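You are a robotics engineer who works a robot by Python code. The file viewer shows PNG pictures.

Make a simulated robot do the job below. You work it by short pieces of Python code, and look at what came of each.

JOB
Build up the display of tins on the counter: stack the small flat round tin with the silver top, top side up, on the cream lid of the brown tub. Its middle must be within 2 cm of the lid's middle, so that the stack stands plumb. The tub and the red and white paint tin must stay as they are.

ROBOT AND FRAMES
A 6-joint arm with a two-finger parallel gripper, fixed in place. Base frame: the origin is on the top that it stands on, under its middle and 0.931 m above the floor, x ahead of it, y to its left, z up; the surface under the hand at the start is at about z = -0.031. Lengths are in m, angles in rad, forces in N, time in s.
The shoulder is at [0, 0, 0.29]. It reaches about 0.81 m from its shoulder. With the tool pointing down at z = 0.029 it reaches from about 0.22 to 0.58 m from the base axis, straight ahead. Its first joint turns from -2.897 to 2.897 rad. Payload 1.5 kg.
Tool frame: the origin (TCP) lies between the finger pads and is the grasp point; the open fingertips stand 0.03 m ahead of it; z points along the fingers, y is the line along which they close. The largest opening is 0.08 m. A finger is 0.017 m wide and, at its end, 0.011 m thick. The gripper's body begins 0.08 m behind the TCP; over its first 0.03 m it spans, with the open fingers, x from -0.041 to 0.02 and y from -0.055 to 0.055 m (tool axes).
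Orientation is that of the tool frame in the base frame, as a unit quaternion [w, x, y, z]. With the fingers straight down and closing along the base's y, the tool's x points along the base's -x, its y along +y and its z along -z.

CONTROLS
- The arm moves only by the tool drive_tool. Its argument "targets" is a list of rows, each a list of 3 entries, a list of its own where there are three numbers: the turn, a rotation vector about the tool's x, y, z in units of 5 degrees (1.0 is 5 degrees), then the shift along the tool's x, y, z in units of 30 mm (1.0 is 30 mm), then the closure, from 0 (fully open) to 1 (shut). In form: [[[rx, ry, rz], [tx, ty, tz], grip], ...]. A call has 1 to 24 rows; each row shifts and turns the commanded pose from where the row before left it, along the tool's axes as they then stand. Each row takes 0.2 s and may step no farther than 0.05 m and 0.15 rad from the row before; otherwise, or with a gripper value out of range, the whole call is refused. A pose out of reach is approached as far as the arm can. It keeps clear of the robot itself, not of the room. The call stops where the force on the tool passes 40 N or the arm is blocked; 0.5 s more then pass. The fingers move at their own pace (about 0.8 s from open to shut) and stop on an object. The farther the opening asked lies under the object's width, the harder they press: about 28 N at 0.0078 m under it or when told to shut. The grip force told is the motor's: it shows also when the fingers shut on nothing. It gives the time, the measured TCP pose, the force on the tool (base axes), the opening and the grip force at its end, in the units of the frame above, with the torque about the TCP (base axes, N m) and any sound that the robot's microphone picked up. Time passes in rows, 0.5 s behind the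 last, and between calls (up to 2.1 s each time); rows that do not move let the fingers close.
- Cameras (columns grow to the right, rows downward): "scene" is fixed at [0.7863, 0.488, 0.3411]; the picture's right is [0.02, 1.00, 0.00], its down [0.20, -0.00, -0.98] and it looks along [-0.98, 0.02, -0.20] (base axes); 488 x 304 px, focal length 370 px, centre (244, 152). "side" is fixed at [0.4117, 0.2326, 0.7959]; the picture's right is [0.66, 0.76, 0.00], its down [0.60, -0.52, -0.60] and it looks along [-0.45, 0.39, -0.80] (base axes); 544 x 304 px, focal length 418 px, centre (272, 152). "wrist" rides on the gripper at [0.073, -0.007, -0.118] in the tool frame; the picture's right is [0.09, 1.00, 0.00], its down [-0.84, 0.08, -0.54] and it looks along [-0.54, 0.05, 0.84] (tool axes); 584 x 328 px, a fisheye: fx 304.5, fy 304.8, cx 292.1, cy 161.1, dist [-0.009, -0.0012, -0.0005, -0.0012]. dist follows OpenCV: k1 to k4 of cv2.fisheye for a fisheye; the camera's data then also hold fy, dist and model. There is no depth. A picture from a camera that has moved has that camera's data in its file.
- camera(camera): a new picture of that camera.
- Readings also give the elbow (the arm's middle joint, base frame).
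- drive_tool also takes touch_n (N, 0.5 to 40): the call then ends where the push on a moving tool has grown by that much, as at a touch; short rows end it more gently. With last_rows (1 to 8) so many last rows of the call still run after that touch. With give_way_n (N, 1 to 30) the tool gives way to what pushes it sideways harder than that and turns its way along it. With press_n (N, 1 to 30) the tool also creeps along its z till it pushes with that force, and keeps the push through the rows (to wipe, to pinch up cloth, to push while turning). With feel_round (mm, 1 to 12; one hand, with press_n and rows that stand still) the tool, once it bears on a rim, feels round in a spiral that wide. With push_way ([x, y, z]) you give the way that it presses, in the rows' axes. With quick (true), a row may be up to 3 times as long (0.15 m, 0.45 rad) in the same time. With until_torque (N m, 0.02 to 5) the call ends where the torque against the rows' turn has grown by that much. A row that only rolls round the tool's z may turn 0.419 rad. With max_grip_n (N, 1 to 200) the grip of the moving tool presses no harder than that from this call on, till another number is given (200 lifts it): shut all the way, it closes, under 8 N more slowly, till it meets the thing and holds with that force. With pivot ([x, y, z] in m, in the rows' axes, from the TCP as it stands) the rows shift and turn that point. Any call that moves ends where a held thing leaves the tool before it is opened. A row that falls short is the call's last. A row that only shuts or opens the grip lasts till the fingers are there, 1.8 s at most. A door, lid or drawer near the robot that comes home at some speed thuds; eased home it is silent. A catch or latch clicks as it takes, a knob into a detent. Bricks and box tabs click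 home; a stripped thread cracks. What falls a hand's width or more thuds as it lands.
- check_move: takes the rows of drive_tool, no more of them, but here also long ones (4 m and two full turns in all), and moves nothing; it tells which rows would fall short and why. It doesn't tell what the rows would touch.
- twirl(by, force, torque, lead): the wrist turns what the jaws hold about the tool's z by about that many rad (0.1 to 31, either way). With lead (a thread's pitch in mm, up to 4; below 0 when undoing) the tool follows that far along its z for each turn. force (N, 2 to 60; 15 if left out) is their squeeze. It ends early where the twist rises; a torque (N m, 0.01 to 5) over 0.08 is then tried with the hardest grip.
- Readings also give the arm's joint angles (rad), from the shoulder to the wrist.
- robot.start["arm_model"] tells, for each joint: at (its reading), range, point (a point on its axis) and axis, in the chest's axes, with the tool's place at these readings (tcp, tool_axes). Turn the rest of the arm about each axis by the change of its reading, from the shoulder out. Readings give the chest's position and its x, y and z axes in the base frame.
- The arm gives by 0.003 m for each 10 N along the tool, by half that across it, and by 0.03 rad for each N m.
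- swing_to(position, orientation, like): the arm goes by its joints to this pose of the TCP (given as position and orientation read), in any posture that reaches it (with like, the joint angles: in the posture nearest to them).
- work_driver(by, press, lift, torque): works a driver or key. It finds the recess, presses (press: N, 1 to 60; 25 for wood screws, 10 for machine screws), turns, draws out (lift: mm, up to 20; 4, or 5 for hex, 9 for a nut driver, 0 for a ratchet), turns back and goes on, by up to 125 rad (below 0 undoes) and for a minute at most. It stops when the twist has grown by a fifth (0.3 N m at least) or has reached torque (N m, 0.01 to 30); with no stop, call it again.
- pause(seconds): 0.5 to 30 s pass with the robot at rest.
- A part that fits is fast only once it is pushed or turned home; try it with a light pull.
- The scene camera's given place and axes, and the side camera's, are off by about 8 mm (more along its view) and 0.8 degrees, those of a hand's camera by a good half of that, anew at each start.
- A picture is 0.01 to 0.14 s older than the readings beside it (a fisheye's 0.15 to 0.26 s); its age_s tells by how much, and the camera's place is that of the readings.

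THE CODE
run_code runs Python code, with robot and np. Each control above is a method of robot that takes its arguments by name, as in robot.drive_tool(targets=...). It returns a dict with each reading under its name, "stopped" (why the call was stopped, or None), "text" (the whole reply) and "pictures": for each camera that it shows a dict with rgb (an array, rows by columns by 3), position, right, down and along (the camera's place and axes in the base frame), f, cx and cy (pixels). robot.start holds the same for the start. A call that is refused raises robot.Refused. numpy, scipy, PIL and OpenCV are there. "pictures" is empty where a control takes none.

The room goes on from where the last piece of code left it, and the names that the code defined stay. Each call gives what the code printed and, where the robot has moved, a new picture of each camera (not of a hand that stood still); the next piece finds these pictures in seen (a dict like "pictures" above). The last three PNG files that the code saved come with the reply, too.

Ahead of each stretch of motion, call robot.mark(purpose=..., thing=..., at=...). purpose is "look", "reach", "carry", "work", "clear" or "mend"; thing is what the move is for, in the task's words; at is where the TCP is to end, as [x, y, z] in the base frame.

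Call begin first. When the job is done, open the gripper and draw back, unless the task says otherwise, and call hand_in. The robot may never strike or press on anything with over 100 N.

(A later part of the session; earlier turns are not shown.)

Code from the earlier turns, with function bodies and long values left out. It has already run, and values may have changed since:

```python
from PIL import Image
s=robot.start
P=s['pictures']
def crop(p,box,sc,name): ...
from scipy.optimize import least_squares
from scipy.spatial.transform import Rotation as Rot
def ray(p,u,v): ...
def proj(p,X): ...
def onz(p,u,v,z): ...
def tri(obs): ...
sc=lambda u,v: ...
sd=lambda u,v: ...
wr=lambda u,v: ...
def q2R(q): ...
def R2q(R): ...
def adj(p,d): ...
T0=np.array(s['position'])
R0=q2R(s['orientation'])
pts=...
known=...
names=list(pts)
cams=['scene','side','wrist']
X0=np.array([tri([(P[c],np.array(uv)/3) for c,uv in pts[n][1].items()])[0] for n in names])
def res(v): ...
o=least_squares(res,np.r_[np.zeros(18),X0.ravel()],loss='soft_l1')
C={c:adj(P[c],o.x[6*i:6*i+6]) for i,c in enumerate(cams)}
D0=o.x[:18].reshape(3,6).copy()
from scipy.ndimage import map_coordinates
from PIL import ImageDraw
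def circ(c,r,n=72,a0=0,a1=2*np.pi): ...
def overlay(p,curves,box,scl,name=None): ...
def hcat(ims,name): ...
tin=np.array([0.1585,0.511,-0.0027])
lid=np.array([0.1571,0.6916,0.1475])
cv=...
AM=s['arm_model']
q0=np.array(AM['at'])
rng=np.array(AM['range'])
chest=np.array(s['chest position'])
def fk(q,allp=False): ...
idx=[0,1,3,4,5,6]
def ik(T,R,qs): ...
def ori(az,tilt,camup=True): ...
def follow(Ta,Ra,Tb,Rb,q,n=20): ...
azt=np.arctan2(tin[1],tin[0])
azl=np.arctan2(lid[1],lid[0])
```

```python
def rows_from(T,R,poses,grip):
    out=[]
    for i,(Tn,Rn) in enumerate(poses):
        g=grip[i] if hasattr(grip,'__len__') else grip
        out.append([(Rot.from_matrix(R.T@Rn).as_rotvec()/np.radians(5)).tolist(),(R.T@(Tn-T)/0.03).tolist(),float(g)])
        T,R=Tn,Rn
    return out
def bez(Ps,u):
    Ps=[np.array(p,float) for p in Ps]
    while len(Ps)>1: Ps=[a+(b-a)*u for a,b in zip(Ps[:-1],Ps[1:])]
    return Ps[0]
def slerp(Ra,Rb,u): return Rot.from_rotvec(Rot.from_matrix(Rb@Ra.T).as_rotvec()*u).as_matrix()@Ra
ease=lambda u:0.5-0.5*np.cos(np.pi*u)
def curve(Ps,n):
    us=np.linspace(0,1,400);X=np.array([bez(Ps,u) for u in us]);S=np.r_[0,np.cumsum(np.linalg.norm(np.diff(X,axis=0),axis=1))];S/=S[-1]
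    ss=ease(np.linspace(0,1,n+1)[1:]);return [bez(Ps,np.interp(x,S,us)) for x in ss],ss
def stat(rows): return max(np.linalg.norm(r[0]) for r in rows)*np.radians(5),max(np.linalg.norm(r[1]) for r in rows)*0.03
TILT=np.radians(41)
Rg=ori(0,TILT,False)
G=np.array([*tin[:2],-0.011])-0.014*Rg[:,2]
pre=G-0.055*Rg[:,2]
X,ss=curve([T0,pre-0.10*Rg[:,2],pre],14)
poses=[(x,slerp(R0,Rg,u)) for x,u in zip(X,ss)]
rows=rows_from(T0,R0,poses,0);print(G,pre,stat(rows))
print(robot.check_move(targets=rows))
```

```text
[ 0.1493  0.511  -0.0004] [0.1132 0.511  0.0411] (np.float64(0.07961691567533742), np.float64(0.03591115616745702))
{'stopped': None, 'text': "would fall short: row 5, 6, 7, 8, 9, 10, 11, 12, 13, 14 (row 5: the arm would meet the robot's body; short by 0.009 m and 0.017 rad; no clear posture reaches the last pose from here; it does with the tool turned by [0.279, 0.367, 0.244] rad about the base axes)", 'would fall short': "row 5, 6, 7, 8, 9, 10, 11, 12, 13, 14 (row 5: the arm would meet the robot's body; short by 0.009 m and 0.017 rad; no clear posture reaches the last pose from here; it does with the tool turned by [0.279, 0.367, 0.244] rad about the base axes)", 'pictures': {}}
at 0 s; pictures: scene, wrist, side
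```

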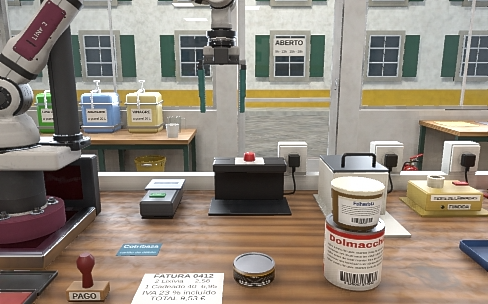

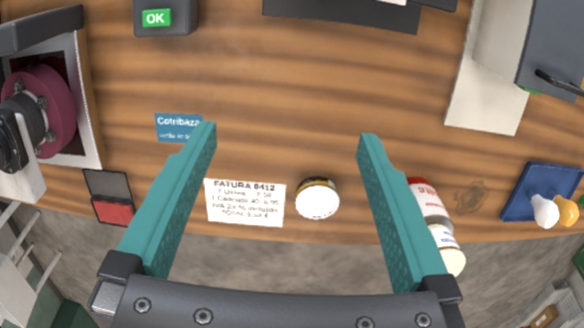

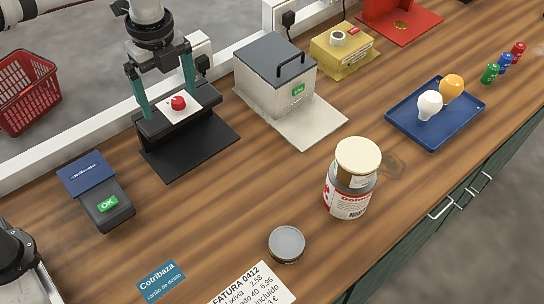

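```python
q=q0
for T,R in poses:
    q,e=ik(T,R,q);print(T,q.round(2))
def path1(a1,tilt,up=False,n=12):
    Rg=ori(np.radians(a1),np.radians(tilt),up)
    G=np.array([*tin[:2],-0.011])-0.014*Rg[:,2];pre=G-0.055*Rg[:,2]
    X,ss=curve([T0,pre-0.10*Rg[:,2],pre],n)
    return [(x,slerp(R0,Rg,u)) for x,u in zip(X,ss)]+[(G,Rg)]
for a1 in(15,30,45,60,73,90):
    ps=path1(a1,41)
    print(a1,robot.check_move(targets=rows_from(T0,R0,ps,0))['text'])
```

```text
[-0.092   0.4442  0.2742] [-1.78  0.52  0.    1.29 -0.48  1.59  1.31]
[-0.0845  0.4478  0.2657] [-1.78  0.53  0.    1.3  -0.5   1.57  1.32]
[-0.0723  0.4535  0.2519] [-1.77  0.56  0.    1.3  -0.53  1.54  1.33]
[-0.0561  0.4608  0.2336] [-1.76  0.6   0.    1.31 -0.57  1.5   1.36]
[-0.0366  0.4693  0.2116] [-1.74  0.65  0.    1.31 -0.63  1.45  1.4 ]
[-0.0148  0.4782  0.1869] [-1.73  0.71  0.    1.31 -0.7   1.4   1.45]
[0.0082 0.487  0.1608] [-1.72  0.78  0.    1.3  -0.77  1.35  1.51]
[0.0314 0.4949 0.1345] [-1.7   0.86  0.    1.28 -0.85  1.31  1.58]
[0.0535 0.5015 0.1094] [-1.68  0.93  0.    1.26 -0.94  1.28  1.64]
[0.0734 0.5063 0.0867] [-1.67  1.01  0.    1.23 -1.02  1.26  1.7 ]
[0.0901 0.5092 0.0676] [-1.66  1.07  0.    1.21 -1.09  1.26  1.75]
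[0.1027 0.5106 0.0531] [-1.65  1.12  0.    1.18 -1.15  1.25  1.79]
[0.1106 0.511  0.0441] [-1.64  1.15  0.    1.17 -1.18  1.25  1.81]
[0.1132 0.511  0.0411] [-1.64  1.16  0.    1.17 -1.19  1.25  1.82]
15 would fall short: row 6, 7, 8, 9, 10, 11, 12, 13 (row 6: the arm would meet the robot's body; short by 0.03 m and 0.07 rad; no clear posture reaches the last pose from here; it does with the tool turned by [-0.14, 0.506, 0.0] rad about the base axes)
30 would fall short: row 8, 9, 10, 11, 12, 13 (row 8: the arm would meet the robot's body; short by 0.03 m and 0.087 rad; no clear posture reaches the last pose from here; it does with the tool turned by [0.035, 0.227, 0.122] rad about the base axes)
45 would fall short: row 2, 3, 4, 5, 6, 7, 8, 9, 10, 11, 12, 13 (row 2: the arm would meet the robot's body; short by 0.014 m and 0.052 rad; no clear posture reaches the last pose from here; it does with the tool turned by [-0.192, 0.192, 0.0] rad about the base axes)
60 would fall short: row 2, 3, 4, 5, 6, 7, 8, 9, 10, 11, 12, 13 (row 2: the arm would meet the robot's body; short by 0.018 m and 0.07 rad; another posture of the arm reaches the last pose)
73 would fall short: row 2, 3, 4, 5, 6, 7, 8, 9, 10, 11, 12, 13 (row 2: the arm would meet the robot's body; short by 0.02 m and 0.087 rad; another posture of the arm reaches the last pose)
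90 would fall short: row 1, 2, 3, 4, 5, 6, 7, 8, 9, 10, 11, 12, 13 (row 1: the arm would meet the robot's body; short by 0.004 m and 0.017 rad; another posture of the arm reaches the last pose)
at 0 s; pictures: scene, wrist, side
```

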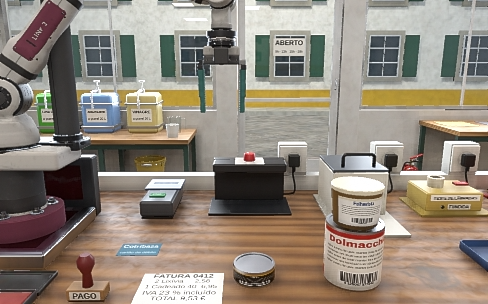

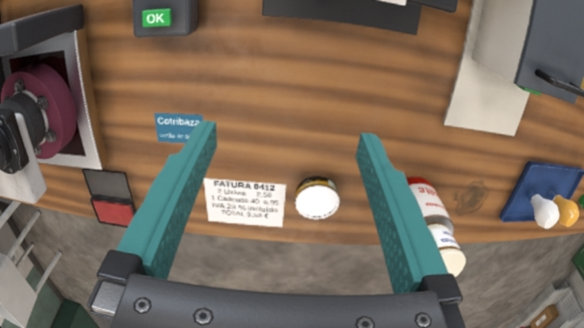

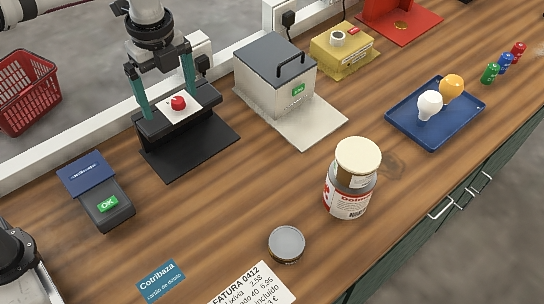

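```python
Tf,Rf=fk(q0)
def jpath(qs):
    return [fk(q) for q in qs]
def chk(poses):
    t=robot.check_move(targets=rows_from(Tf,Rf,poses,0))['text'];return t
for j in idx:
    for sg in(1,-1):
        qs=[q0+np.eye(7)[j]*sg*0.08*k for k in range(1,11)]
        print(j,sg,chk(jpath(qs))[:220])
```

```text
0 1 every row is in reach
0 -1 would fall short: row 1, 2, 3, 4, 5, 6, 7, 8, 9, 10 (row 1: the arm would meet the robot's body; short by 0.033 m and 0.07 rad; another posture of the arm reaches the last pose)
1 1 would fall short: row 2, 3, 4, 5, 6, 7, 8, 9, 10 (row 2: the arm would meet the robot's body; short by 0.02 m and 0.035 rad; no clear posture reaches the last pose from here)
1 -1 would fall short: row 1, 2, 3, 4, 5, 6, 7, 8, 9, 10 (row 1: the arm would meet the robot's body; short by 0.035 m and 0.07 rad; no clear posture reaches the last pose from here)
3 1 would fall short: row 10 (row 10: the arm would meet the robot's body; short by 0.006 m and 0.017 rad; no clear posture reaches the last pose from here)
3 -1 every row is in reach
4 1 every row is in reach
4 -1 every row is in reach
5 1 every row is in reach
5 -1 every row is in reach
6 1 every row is in reach
6 -1 every row is in reach
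at 0 s; pictures: scene, wrist, side
```

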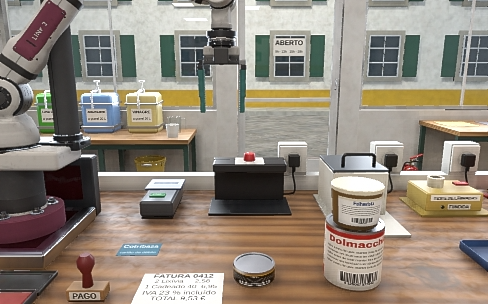

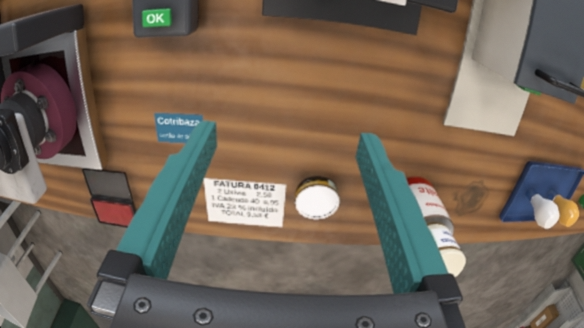

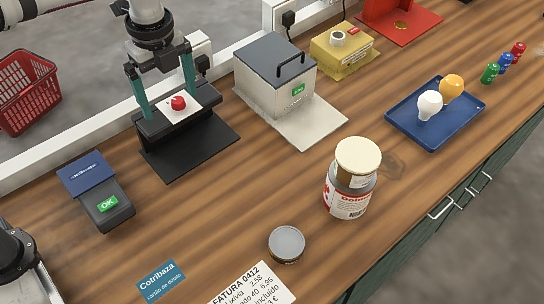

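```python
import re
for q2 in(0.5,0.6,0.7,0.8,0.9,1.0,1.1,1.2):
    qa=q0.copy();qa[0]=-1.1
    qb=qa.copy();qb[1]=q2
    q1s=np.linspace(-1.2,-1.8,21)
    qs=[(q0*2+qa)/3,qa,qb]+[np.r_[a,qb[1:]] for a in q1s]
    t=chk(jpath(qs));m=re.search(r'\(row (\d+)',t)
    print(q2, (int(m.group(1)),qs[int(m.group(1))-1][0]) if m else t, t[t.find('('):][:90])
```

```text
0.5 (22, np.float64(-1.7400000000000002)) (row 22: the arm would meet the robot's body; short by 0.01 m and 0.017 rad; no clear post
0.6 (24, np.float64(-1.8)) (row 24: the arm would meet the robot's body; short by 0.004 m and 0.017 rad; no clear pos
0.7 (19, np.float64(-1.65)) (row 19: the arm would meet the robot's body; short by 0.012 m and 0.035 rad; no clear pos
0.8 (15, np.float64(-1.53)) (row 15: the arm would meet the robot's body; short by 0.004 m and 0.017 rad; no clear pos
0.9 (14, np.float64(-1.5)) (row 14: the arm would meet the robot's body; short by 0.014 m and 0.035 rad; no clear pos
1.0 (13, np.float64(-1.47)) (row 13: the arm would meet the robot's body; short by 0.013 m and 0.035 rad; no clear pos
1.1 (12, np.float64(-1.44)) (row 12: the arm would meet the robot's body; short by 0.008 m and 0.017 rad; no clear pos
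1.2 (12, np.float64(-1.44)) (row 12: the arm would meet the robot's body; short by 0.01 m and 0.035 rad; no clear post
at 0 s; pictures: scene, wrist, side
```

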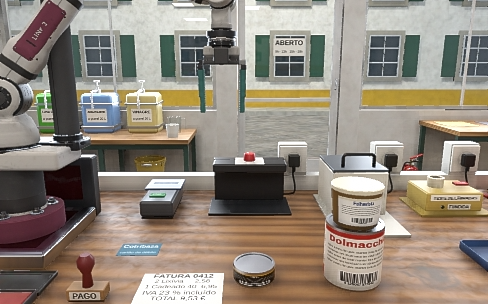

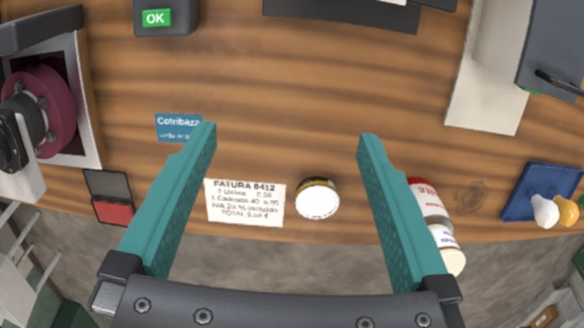

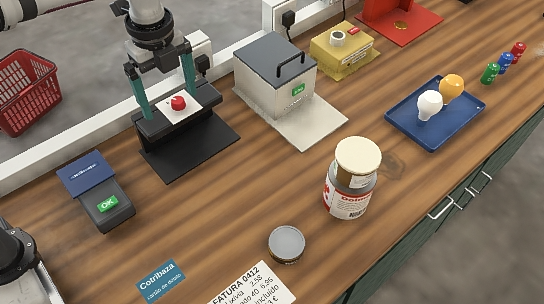

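```python
def allik(T,R):
    sols=[]
    for a in(-2,0,2):
        for b in(-0.8,0.8):
            for c in(-2,0,2):
                q,e=ik(T,R,[-1.3,1,0,1.4,a,b,c])
                if e<1e-4 and not any(np.abs(q-x).max()<0.02 for x in sols): sols.append(q)
    return sols
for up in(False,True):
    for a1 in(60,73,85,100,115):
        Ra=ori(np.radians(a1),TILT,up);G=np.array([*tin[:2],-0.011])-0.014*Ra[:,2]
        print('tin',up,a1,[q.round(2) for q in allik(G,Ra)])
    for a2 in(77,85,92,100):
        Rb=ori(np.radians(a2),TILT,up);L=np.array([*lid[:2],lid[2]+0.02])-0.014*Rb[:,2]
        print('lid',up,a2,[q.round(2) for q in allik(L,Rb)])
```

```text
tin False 60 [array([-1.36,  1.  ,  0.  ,  1.83,  0.63, -0.5 , -0.1 ]), array([-1.36,  1.  ,  0.  ,  1.83, -2.76,  0.5 ,  2.79])]
tin False 73 [array([-1.27,  0.99,  0.  ,  1.86,  0.11, -0.49,  0.13])]
tin False 85 [array([-1.18,  1.  ,  0.  ,  1.83, -0.36, -0.5 ,  0.34])]
tin False 100 [array([-1.09,  1.03,  0.  ,  1.75, -0.94, -0.54,  0.64]), array([-1.09,  1.03,  0.  ,  1.75,  1.92,  0.55, -2.77])]
tin False 115 [array([-1.02,  1.08,  0.  ,  1.6 , -1.43, -0.67,  0.93]), array([-1.02,  1.08,  0.  ,  1.6 ,  1.37,  0.67, -2.56])]
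lid False 77 [array([-1.35,  1.06,  0.  ,  0.84, -0.16,  0.61, -0.15])]
lid False 85 [array([-1.31,  1.07,  0.  ,  0.82, -2.76, -0.64,  2.99]), array([-1.31,  1.07,  0.  ,  0.82,  0.05,  0.64, -0.48])]
lid False 92 [array([-1.28,  1.1 ,  0.  ,  0.76, -2.58, -0.73,  2.77]), array([-1.28,  1.1 ,  0.  ,  0.76,  0.18,  0.73, -0.75])]
lid False 100 [array([-1.24,  1.16,  0.  ,  0.63, -2.43, -0.88,  2.61]), array([-1.24,  1.16,  0.  ,  0.63,  0.25,  0.88, -0.99])]
tin True 60 [array([-1.36,  1.  ,  0.  ,  1.83, -2.76,  0.5 , -0.35])]
tin True 73 []
tin True 85 [array([-1.18,  1.  ,  0.  ,  1.83, -0.36, -0.5 , -2.8 ]), array([-1.18,  1.  ,  0.  ,  1.83,  2.53,  0.5 ,  0.09])]
tin True 100 [array([-1.09,  1.03,  0.  ,  1.75, -0.94, -0.54, -2.5 ]), array([-1.09,  1.03,  0.  ,  1.75,  1.92,  0.55,  0.37])]
tin True 115 [array([-1.02,  1.08,  0.  ,  1.6 , -1.43, -0.67, -2.21]), array([-1.02,  1.08,  0.  ,  1.6 ,  1.37,  0.67,  0.58])]
lid True 77 [array([-1.35,  1.06,  0.  ,  0.84, -0.16,  0.61,  2.99])]
lid True 85 [array([-1.31,  1.07,  0.  ,  0.82, -2.76, -0.64, -0.15]), array([-1.31,  1.07,  0.  ,  0.82,  0.05,  0.64,  2.66])]
lid True 92 [array([-1.28,  1.1 ,  0.  ,  0.76, -2.58, -0.73, -0.37]), array([-1.28,  1.1 ,  0.  ,  0.76,  0.18,  0.73,  2.39])]
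lid True 100 [array([-1.24,  1.16,  0.  ,  0.63, -2.43, -0.88, -0.53]), array([-1.24,  1.16,  0.  ,  0.63,  0.25,  0.88,  2.15])]
at 0 s; pictures: none, as the robot has not moved
```

```python
Rg=ori(np.radians(105),TILT,True);Rl=ori(np.radians(90),TILT,True)
G=np.array([*tin[:2],-0.011])-0.014*Rg[:,2];pre=G-0.055*Rg[:,2]
L=np.array([*lid[:2],lid[2]+0.02])-0.014*Rl[:,2]
X,ss=curve([T0,T0+[0.16,0,-0.02],pre-0.08*Rg[:,2]+[0,0.03,0.02],pre],18)
poses1=[(x,slerp(R0,Rg,u)) for x,u in zip(X,ss)]
q=q0
for T,R in poses1:
    q,e=ik(T,R,q);print(T,q.round(2),round(e,4))
rows1=rows_from(T0,R0,poses1,0);print(stat(rows1))
print(robot.check_move(targets=rows1)['text'])
X,ss=curve([G,G+[0,-0.01,0.2],L+[0,-0.17,0.07],L+[0,0,0.025]],14)
poses2=[(G,Rg)]+[(x,slerp(Rg,Rl,u**2)) for x,u in zip(X,ss)]+[(L,Rl)]
for T,R in poses2:
    q,e=ik(T,R,q);print(T,q.round(2),round(e,4))
print(robot.check_move(targets=rows_from(T0,R0,poses1[3::2]+poses2,0))['text'])
```

```text
[-0.0917  0.443   0.2767] [-1.77  0.51  0.    1.3  -0.47  1.59  1.31] 0.0
[-0.0831  0.443   0.2755] [-1.75  0.49  0.    1.33 -0.44  1.55  1.32] 0.0
[-0.0691  0.443   0.2729] [-1.71  0.47  0.    1.38 -0.4   1.5   1.35] 0.0
[-0.0503  0.4431  0.2684] [-1.65  0.44  0.    1.44 -0.34  1.42  1.37] 0.0
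[-0.0276  0.4433  0.2615] [-1.58  0.41  0.    1.51 -0.27  1.33  1.39] 0.0
[-0.0019  0.4436  0.2515] [-1.5   0.4   0.    1.58 -0.18  1.23  1.4 ] 0.0
[0.0255 0.4441 0.2382] [-1.42  0.39  0.    1.65 -0.07  1.12  1.41] 0.0
[0.0534 0.4449 0.2215] [-1.33  0.4   0.    1.71  0.06  1.    1.39] 0.0
[0.0804 0.446  0.2017] [-1.25  0.43  0.    1.76  0.21  0.89  1.35] 0.0
[0.1053 0.4476 0.1794] [-1.17  0.48  0.    1.8   0.38  0.79  1.28] 0.0
[0.1271 0.4496 0.1554] [-1.11  0.54  0.    1.83  0.58  0.7   1.18] 0.0
[0.1449 0.4521 0.1308] [-1.06  0.6   0.    1.85  0.79  0.64  1.05] 0.0
[0.1581 0.4551 0.1068] [-1.02  0.67  0.    1.86  1.02  0.6   0.9 ] 0.0
[0.1665 0.4583 0.0848] [-1.    0.74  0.    1.87  1.23  0.58  0.75] 0.0
[0.1705 0.4617 0.0662] [-0.99  0.8   0.    1.87  1.41  0.59  0.62] 0.0
[0.1713 0.4646 0.0523] [-0.99  0.84  0.    1.87  1.55  0.59  0.52] 0.0
[0.1706 0.4666 0.0439] [-1.    0.87  0.    1.87  1.63  0.6   0.46] 0.0
[0.1702 0.4673 0.0411] [-1.    0.88  0.    1.87  1.66  0.61  0.44] 0.0
(np.float64(0.1275026309389856), np.float64(0.033504790338352526))
would fall short: row 2, 3, 4, 5, 6, 7, 8, 9 (row 2: the arm would meet the robot's body; short by 0.009 m and 0.035 rad; another posture of the arm reaches the last pose)
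[ 0.1609  0.5021 -0.0004] [-1.06  1.04  0.    1.7   1.73  0.58  0.45] 0.0
[0.1609 0.5019 0.0041] [-1.06  1.03  0.    1.71  1.72  0.58  0.46] 0.0
[0.1609 0.5013 0.0176] [-1.06  0.99  0.    1.73  1.68  0.57  0.5 ] 0.0
[0.1608 0.5005 0.0393] [-1.06  0.92  0.    1.76  1.62  0.56  0.58] 0.0
[0.1607 0.5    0.0682] [-1.06  0.84  0.    1.79  1.53  0.55  0.7 ] 0.0
[0.1605 0.5008 0.1028] [-1.07  0.75  0.    1.8   1.4   0.53  0.87] 0.0
[0.16   0.5047 0.1411] [-1.08  0.66  0.    1.8   1.22  0.53  1.1 ] 0.0
[0.1593 0.5163 0.1798] [-1.1   0.59  0.    1.74  1.    0.54  1.38] 0.0
[0.1584 0.5436 0.209 ] [-1.14  0.6   0.    1.61  0.77  0.56  1.67] 0.0
[0.1577 0.5807 0.2184] [-1.18  0.68  0.    1.43  0.58  0.58  1.92] 0.0
[0.1573 0.6152 0.2169] [-1.22  0.78  0.    1.24  0.43  0.61  2.12] 0.0
[0.1572 0.6437 0.2122] [-1.25  0.88  0.    1.07  0.3   0.65  2.28] 0.0
[0.1571 0.6649 0.2075] [-1.27  0.97  0.    0.91  0.2   0.7   2.39] 0.0
[0.1571 0.678  0.2042] [-1.28  1.04  0.    0.79  0.13  0.75  2.46] 0.0
[0.1571 0.6824 0.2031] [-1.28  1.07  0.    0.74  0.1   0.77  2.48] 0.0
[0.1571 0.6824 0.1781] [-1.28  1.09  0.    0.78  0.15  0.7   2.47] 0.0
would fall short: row 1, 2, 3, 4, 5, 6, 7, 8, 9, 10, 11, 12, 13, 14, 15, 16, 17, 18 (row 1: the arm would meet the robot's body; short by 0.042 m and 0.157 rad; another posture of the arm reaches the last pose)
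at 0 s; pictures: scene, wrist, side
```

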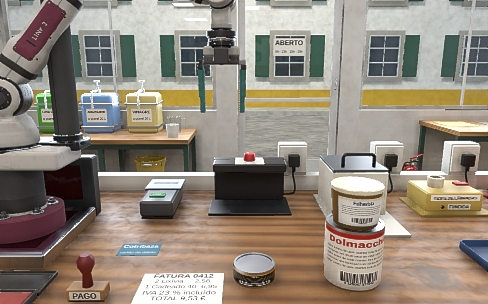

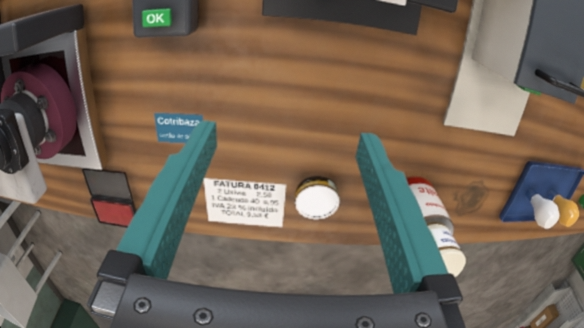

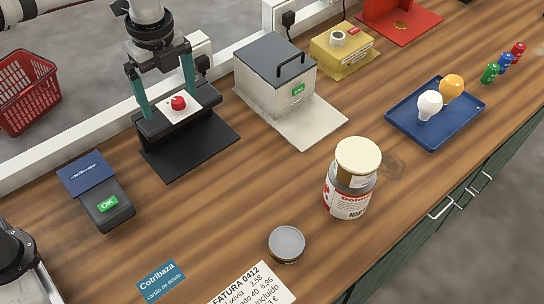

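```python
qpre,_=ik(pre,Rg,[-1.,0.88,0.,1.87,1.66,0.61,0.44])
n=18;ss=ease(np.linspace(0,1,n+1)[1:])
poses1=[]
for u in ss:
    T,R=fk(q0+(qpre-q0)*u);T=T+(T0-Tf)*(1-u);poses1.append((T,R))
    print(T,'tip',T+0.03*R[:,2])
poses1[-1]=(pre,Rg)
rows1=rows_from(T0,R0,poses1,0);print(stat(rows1))
print(robot.check_move(targets=rows1)['text'])
print(robot.check_move(targets=rows_from(T0,R0,poses1[3::2]+poses2,0))['text'])
```

```text
[-0.0948  0.4431  0.2746] tip [-0.0952  0.443   0.2446]
[-0.0954  0.4434  0.2675] tip [-0.0968  0.443   0.2375]
[-0.0962  0.4444  0.2565] tip [-0.0994  0.4435  0.2267]
[-0.0968  0.4464  0.2429] tip [-0.1025  0.4453  0.2134]
[-0.0964  0.4503  0.228 ] tip [-0.105   0.4494  0.1993]
[-0.0938  0.457   0.213 ] tip [-0.1054  0.4568  0.1853]
[-0.087   0.4668  0.1984] tip [-0.1014  0.4681  0.1721]
[-0.074   0.4793  0.1841] tip [-0.0907  0.483   0.1595]
[-0.0536  0.4928  0.1694] tip [-0.0715  0.4996  0.1463]
[-0.0256  0.5047  0.1535] tip [-0.0435  0.515   0.1317]
[0.0082 0.5125 0.1359] tip [-0.0085  0.5259  0.115 ]
[0.0449 0.5142 0.117 ] tip [0.0301 0.5302 0.0963]
[0.0807 0.5096 0.0976] tip [0.0683 0.5275 0.0768]
[0.1124 0.5002 0.0792] tip [0.1025 0.5191 0.058 ]
[0.1378 0.4886 0.0633] tip [0.1299 0.5078 0.0417]
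[0.1559 0.4777 0.0512] tip [0.1496 0.4969 0.029 ]
[0.1667 0.47   0.0436] tip [0.1613 0.4891 0.0211]
[0.1702 0.4673 0.0411] tip [0.1651 0.4863 0.0184]
(np.float64(0.15783828612210749), np.float64(0.041301639327945006))
every row is in reach
every row is in reach
at 0 s; pictures: scene, wrist, side
```

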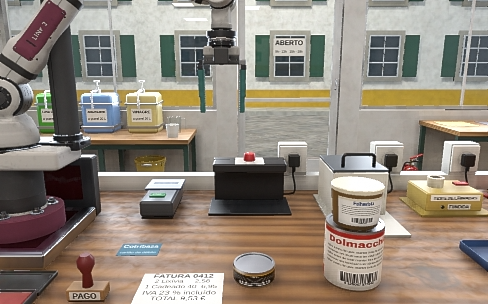

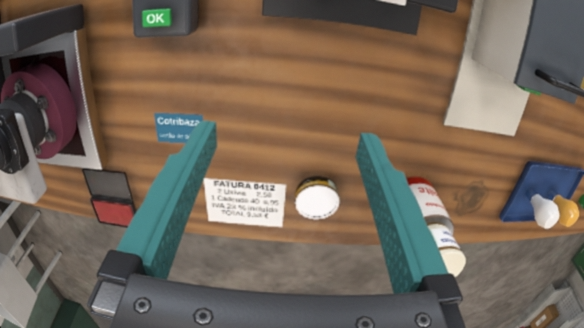

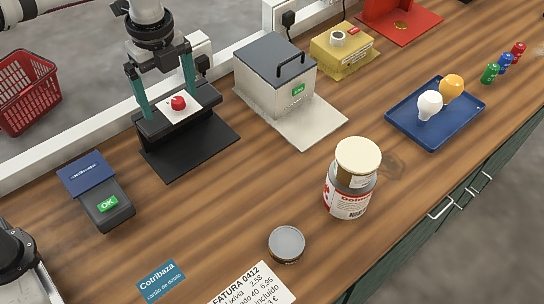

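```python
X,ss=curve([T0,T0+[0.11,0.045,-0.075],pre+[0.0,0.0,0.075],pre],18)
poses1=[(x,slerp(R0,Rg,u**1.15)) for x,u in zip(X,ss)]
q=q0
for T,R in poses1:
    q,e=ik(T,R,q);print(T,q.round(2),round(e,4))
rows1=rows_from(T0,R0,poses1,0);print(stat(rows1))
print(robot.check_move(targets=rows1)['text'])
```

```text
[-0.0924  0.4439  0.2756] [-1.78  0.51  0.    1.29 -0.47  1.59  1.31] 0.0
[-0.0859  0.4464  0.2712] [-1.76  0.51  0.    1.31 -0.45  1.56  1.32] 0.0
[-0.0751  0.4502  0.264 ] [-1.73  0.51  0.    1.34 -0.41  1.51  1.33] 0.0
[-0.0603  0.4547  0.2542] [-1.68  0.51  0.    1.38 -0.36  1.43  1.36] 0.0
[-0.0418  0.4593  0.2421] [-1.63  0.5   0.    1.43 -0.29  1.33  1.39] 0.0
[-0.0202  0.4636  0.2279] [-1.56  0.5   0.    1.49 -0.21  1.23  1.42] 0.0
[0.0038 0.4672 0.2121] [-1.49  0.51  0.    1.55 -0.11  1.11  1.43] 0.0
[0.0293 0.4698 0.1949] [-1.41  0.52  0.    1.62  0.02  0.98  1.43] 0.0
[0.0553 0.4714 0.1767] [-1.33  0.54  0.    1.67  0.16  0.87  1.41] 0.0
[0.0808 0.472  0.1577] [-1.26  0.57  0.    1.72  0.33  0.76  1.35] 0.0
[0.1048 0.4718 0.1383] [-1.19  0.61  0.    1.77  0.54  0.67  1.25] 0.0
[0.1262 0.471  0.1188] [-1.12  0.65  0.    1.8   0.76  0.61  1.11] 0.0
[0.1439 0.4698 0.0996] [-1.07  0.71  0.    1.82  0.99  0.58  0.95] 0.0
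[0.1571 0.4687 0.0813] [-1.04  0.76  0.    1.84  1.21  0.57  0.79] 0.0
[0.1653 0.4679 0.065 ] [-1.01  0.81  0.    1.85  1.4   0.57  0.65] 0.0
[0.1691 0.4674 0.0521] [-1.    0.85  0.    1.86  1.54  0.59  0.54] 0.0
[0.1701 0.4673 0.0439] [-1.    0.87  0.    1.87  1.63  0.6   0.47] 0.0
[0.1702 0.4673 0.0411] [-1.    0.88  0.    1.87  1.66  0.61  0.44] 0.0
(np.float64(0.13379114596029087), np.float64(0.03182433202336787))
every row is in reach
at 0 s; pictures: scene, wrist, side
```

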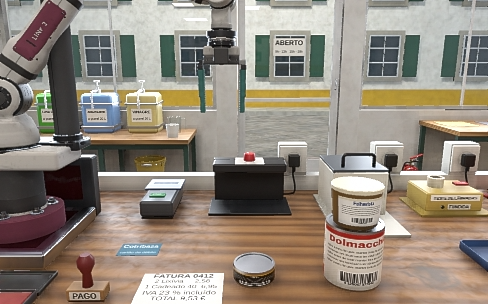

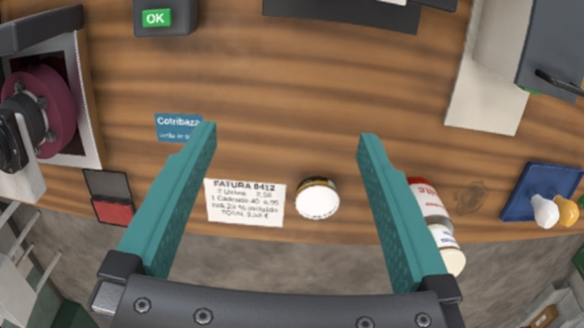

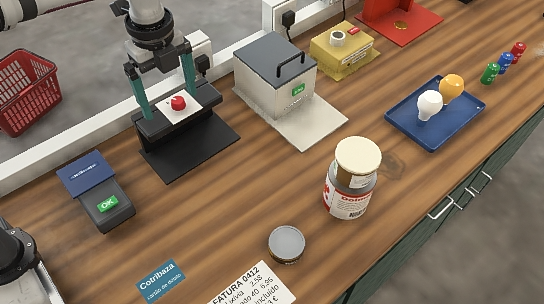

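```python
ta=robot.check_move(targets=[[[0,0,18],[0,10,0],0]])['text'];tb=robot.check_move(targets=[[[0,0,18],[-10,0,0],0]])['text']
print(ta);print(tb)
if 'fall short' in ta and 'every row' in tb:
    robot.mark(purpose='reach',thing='small flat round tin with the silver top',at=G.tolist())
    r1=robot.drive_tool(targets=rows1);print(r1['text']);print(pre,R2q(Rg))
```

```text
would fall short: row 1 (row 1: the arm would meet the robot's body; short by 0.269 m and 1.414 rad; no clear posture reaches the last pose from here)
would fall short: row 1 (row 1: the arm would meet the robot's body; short by 0.291 m and 1.518 rad; another posture of the arm reaches the last pose)
at 0 s; pictures: scene, wrist, side
```

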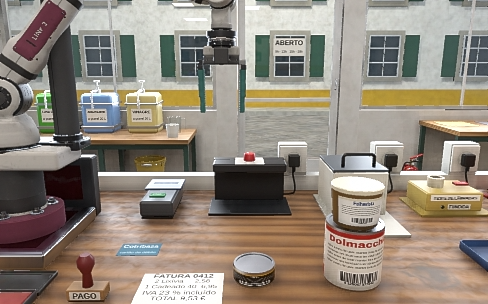

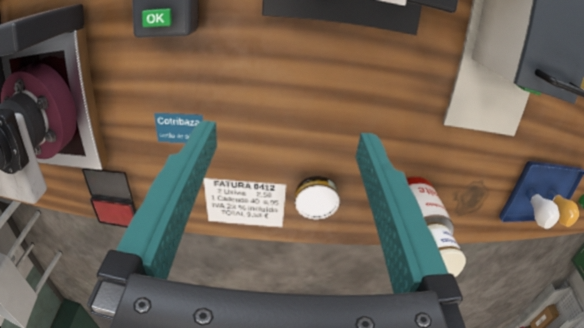

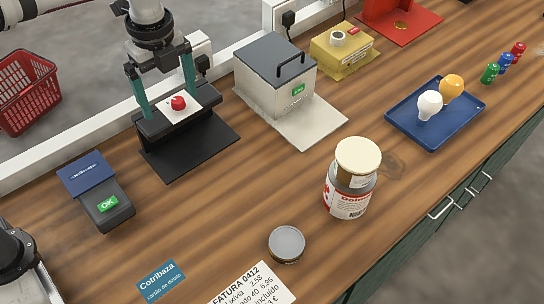

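```python
robot.mark(purpose='reach',thing='small flat round tin with the silver top',at=pre.tolist())
r1=robot.drive_tool(targets=rows1);print(r1['text']);print(pre,np.array(R2q(Rg)))
```

```text
t: 4.1
position: [0.1697, 0.4681, 0.0381]
orientation: [-0.276, 0.572, 0.742, 0.215]
contact_force: [0.1, 0.2, 0.2]
ft_torque: [0.0, 0.0, 0.01]
opening: 0.0801
finger_force: 0.0
joint angles: [-1.004, 0.885, 0.0, 1.868, 1.672, 0.602, 0.438]
elbow: [0.135, 0.2147, 0.4574]
joints allow a turn about the tool's z of: [2.443, -3.316]
chest position: [0.0002, 0.001, 0.2901]
chest axes: [[1.0, 0.0, 0.0], [0.0, 1.0, 0.0], [0.0, 0.0, 1.0]]
[0.1702 0.4673 0.0411] [-0.2778  0.5702  0.7431  0.2132]
at 4 s; pictures: scene, wrist, side
```

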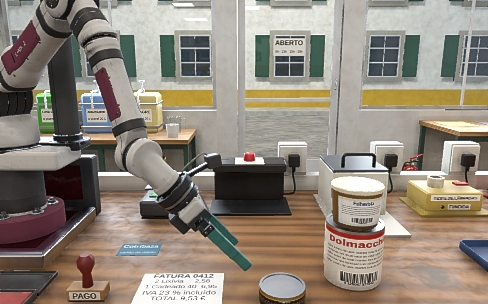

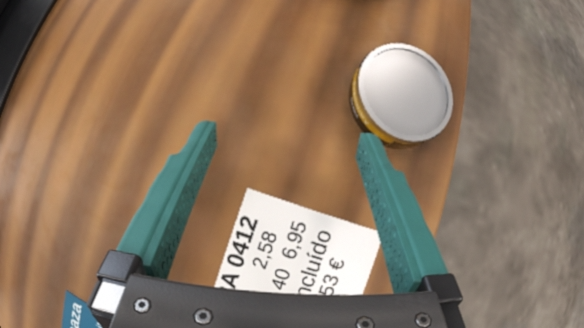

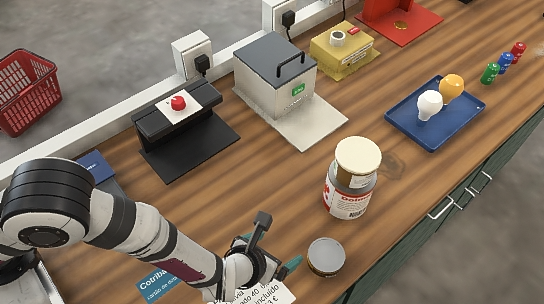

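```python
print(r1['stopped'],list(r1['pictures']),[k for k in r1])
S1=dict(seen)
N1={c:robot.camera(camera=c)['pictures'][c] for c in cams}
for c in cams: print(c,np.abs(N1[c]['rgb'].astype(float)-S1[c]['rgb']).mean(),{a:b for a,b in N1[c].items() if a!='rgb'})
crop(N1['wrist'],(0,0,584,328),3,'c.png')
hcat([overlay(S1['scene'],[],(190,204,320,304),6),overlay(N1['scene'],[],(190,204,320,304),6)],'a.png')
hcat([overlay(S1['side'],[],(260,204,380,304),7),overlay(N1['side'],[],(260,204,380,304),7)],'b.png')
```

```text
None [] ['stopped', 'text', 't', 'position', 'orientation', 'contact_force', 'ft_torque', 'opening', 'finger_force', 'joint angles', 'elbow', "joints allow a turn about the tool's z of", 'chest position', 'chest axes', 'pictures']
scene 0.806496261144665 {'position': array([0.7863, 0.488 , 0.3411]), 'right': array([0.018 , 0.9998, 0.    ]), 'down': array([ 0.2029, -0.0037, -0.9792]), 'along': array([-0.979 ,  0.0177, -0.2029]), 'f': 369.9, 'cx': 244.0, 'cy': 152.0, 'age_s': 0.116}
side 0.7995557598039216 {'position': array([0.4117, 0.2326, 0.7959]), 'right': array([0.6555, 0.7552, 0.    ]), 'down': array([ 0.6031, -0.5235, -0.6019]), 'along': array([-0.4545,  0.3945, -0.7986]), 'f': 417.6, 'cx': 272.0, 'cy': 152.0, 'age_s': 0.136}
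wrist 2.456163339458737 {'position': array([0.1693, 0.4437, 0.1749]), 'right': array([0.945 , 0.3205, 0.0651]), 'down': array([ 0.3266, -0.935 , -0.1379]), 'along': array([ 0.0166,  0.1516, -0.9883]), 'f': 304.5, 'cx': 292.1, 'cy': 161.1, 'fy': 304.8, 'dist': array([-0.009 , -0.0012, -0.0005, -0.0012]), 'model': 'fisheye', 'age_s': 0.226}
at 4 s; pictures: c.png, a.png, b.png
```

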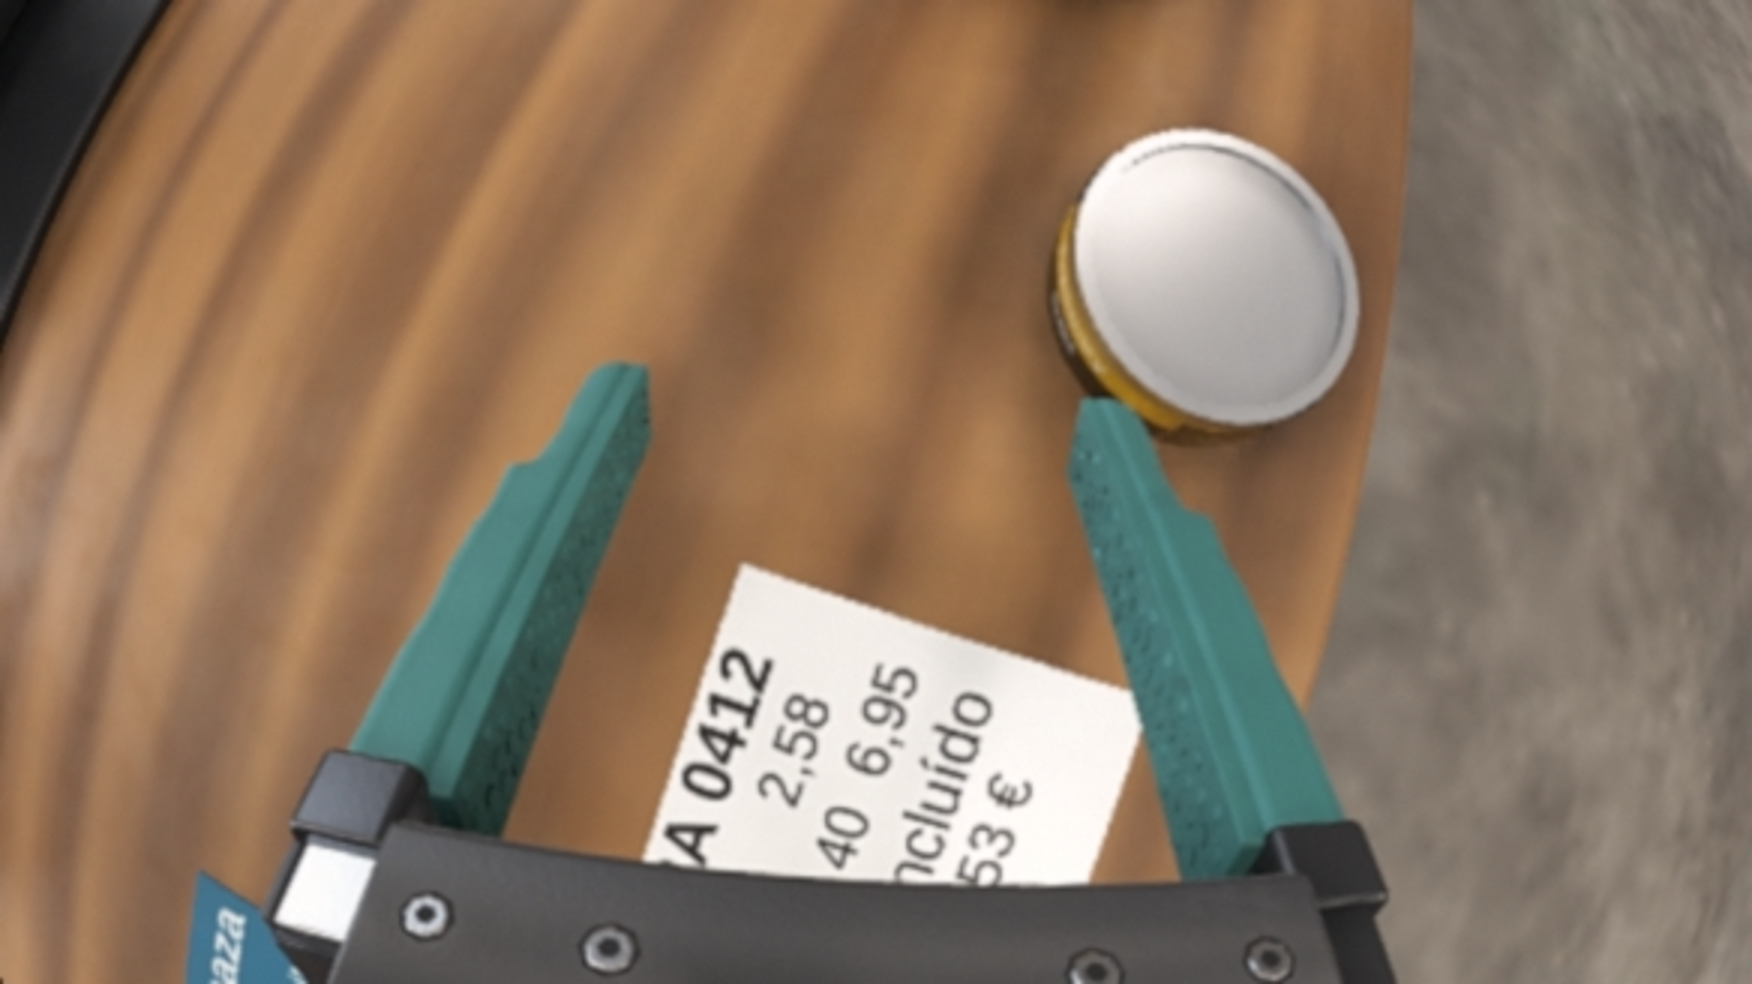

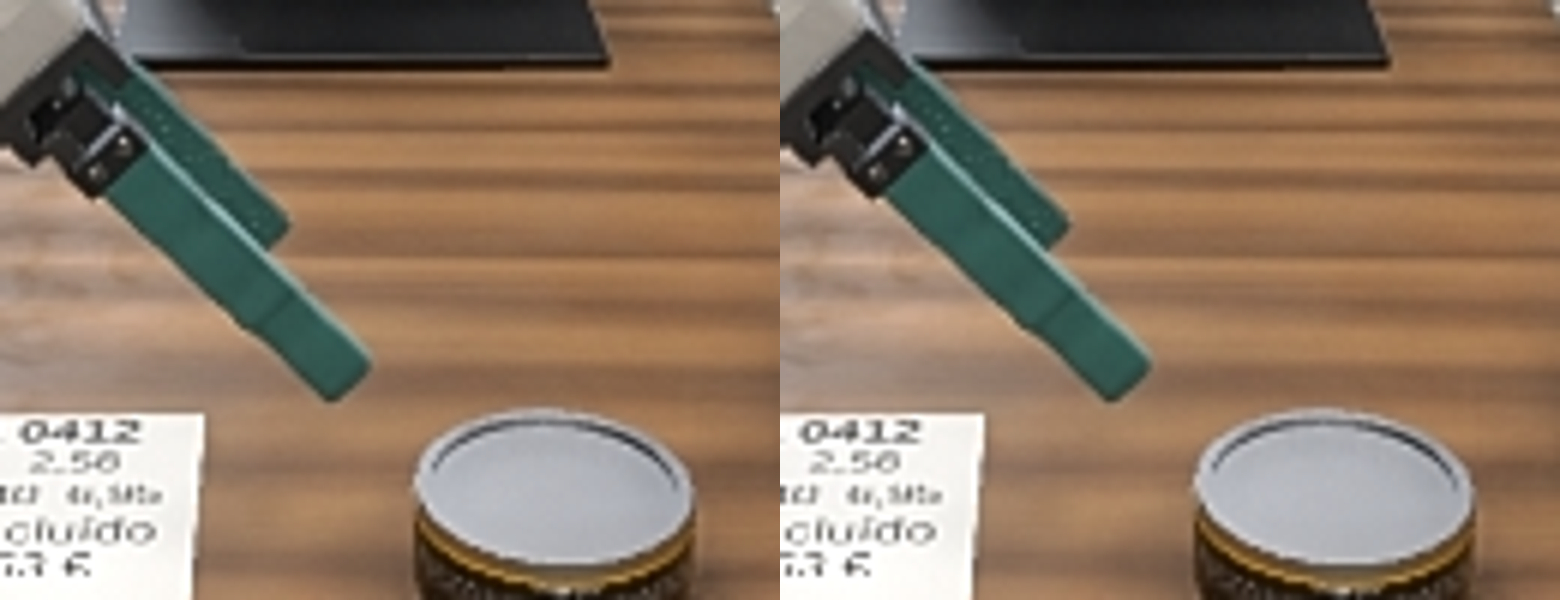

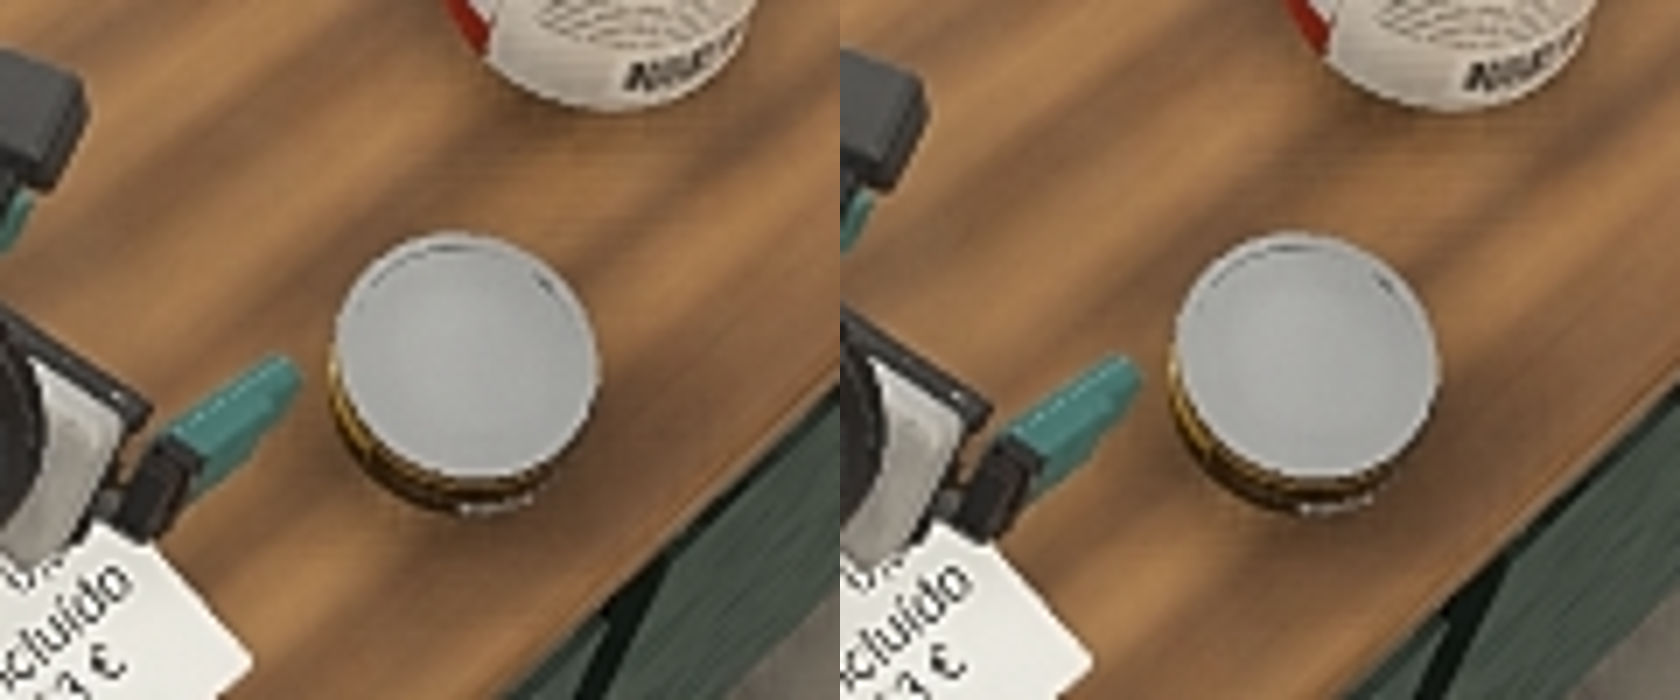

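```python
T1=np.array(r1['position']);R1=q2R(r1['orientation'])
def camR(p): return np.c_[p['right'],p['down'],p['along']]
print(R0.T@camR(P['wrist']),R1.T@camR(N1['wrist']),R0.T@(P['wrist']['position']-T0),R1.T@(N1['wrist']['position']-T1),sep='\n')
Rtc=Rot.from_matrix([R0.T@camR(P['wrist']),R1.T@camR(N1['wrist'])]).mean().as_matrix();ttc=np.array([0.073,-0.007,-0.118])
def toolpose(p):
    R=Rot.from_matrix(camR(p)@Rtc.T).as_matrix();return p['position']-R@ttc,R
def adjw(p,d):
    T,R=toolpose(p);return adj(p,np.r_[R@d[:3],R@d[3:]])
dw=np.r_[R0.T@D0[2,:3],R0.T@D0[2,3:]]
C1={'scene':adj(N1['scene'],D0[0]),'side':adj(N1['side'],D0[1]),'wrist':adjw(N1['wrist'],dw)}
tin2,e=tri([(C1['scene'],(190+554/6,204+487/6)),(C1['side'],(260+466/7,204+355/7)),(C1['wrist'],(1218/3,276/3))]);print(tin2,e)
def edge(p,c,r,w=3.5,n=48,sat=1.0):
    im=p['rgb'].astype(float);g=im[...,2]   # blue channel: silver/cream against wood
    uv=proj(p,circ(c,r,n+1)[:-1]);cc=uv.mean(0);out=[]
    for it in range(2):
        out=[]
        for i,a in enumerate(uv):
            t=uv[(i+1)%n]-uv[i-1];nn=np.array([t[1],-t[0]]);nn/=np.linalg.norm(nn)
            if nn@(a-uv.mean(0))<0:nn=-nn
            ds=np.arange(-w,w+.01,0.1);pp=a+ds[:,None]*nn
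            v=map_coordinates(g,[pp[:,1]-.5,pp[:,0]-.5],order=3,mode='nearest');k=np.argmin(np.gradient(v));out.append(pp[k])
        out=np.array(out);uv=uv+2*(out-uv).mean(0)
    return out
E={('scene',0):edge(C['scene'],tin,0.0378,2.5),('side',0):edge(C['side'],tin,0.0378,2.5),('wrist',0):edge(C['wrist'],tin,0.0378,3),
('scene',1):edge(C1['scene'],tin2,0.0378,2.5),('side',1):edge(C1['side'],tin2,0.0378,2.5),('wrist',1):edge(C1['wrist'],tin2,0.0378,5)}
def ov2(p,uv,box,scl):
    im=overlay(p,[],box,scl);d=ImageDraw.Draw(im)
    for u,v in (uv-box[:2])*scl:d.ellipse([u-1.5,v-1.5,u+1.5,v+1.5],fill='red')
    return im
hcat([ov2(C1['scene'],E['scene',1],(254,260,310,304),10),ov2(C1['side'],E['side',1],(300,230,354,284),10),ov2(C1['wrist'],E['wrist',1],(340,35,460,170),5)],'a.png')
hcat([overlay(N1['wrist'],[],(180,110,230,170),14),overlay(N1['wrist'],[],(345,110,395,170),14)],'b.png')
```

```text
[[ 0.0904 -0.8365 -0.5407]
 [ 0.9959  0.074   0.0521]
 [-0.0036 -0.5432  0.8397]]
[[ 0.0939 -0.8362 -0.5403]
 [ 0.9956  0.0787  0.0512]
 [-0.0003 -0.5427  0.8399]]
[ 0.0734 -0.0066 -0.1156]
[ 0.0719 -0.0061 -0.1187]
[ 0.2317  0.5534 -0.003 ] [array([-0.7,  0.4]), array([-0.6,  1.1]), array([ 0.6, -5.2])]
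at 4 s; pictures: a.png, b.png
```

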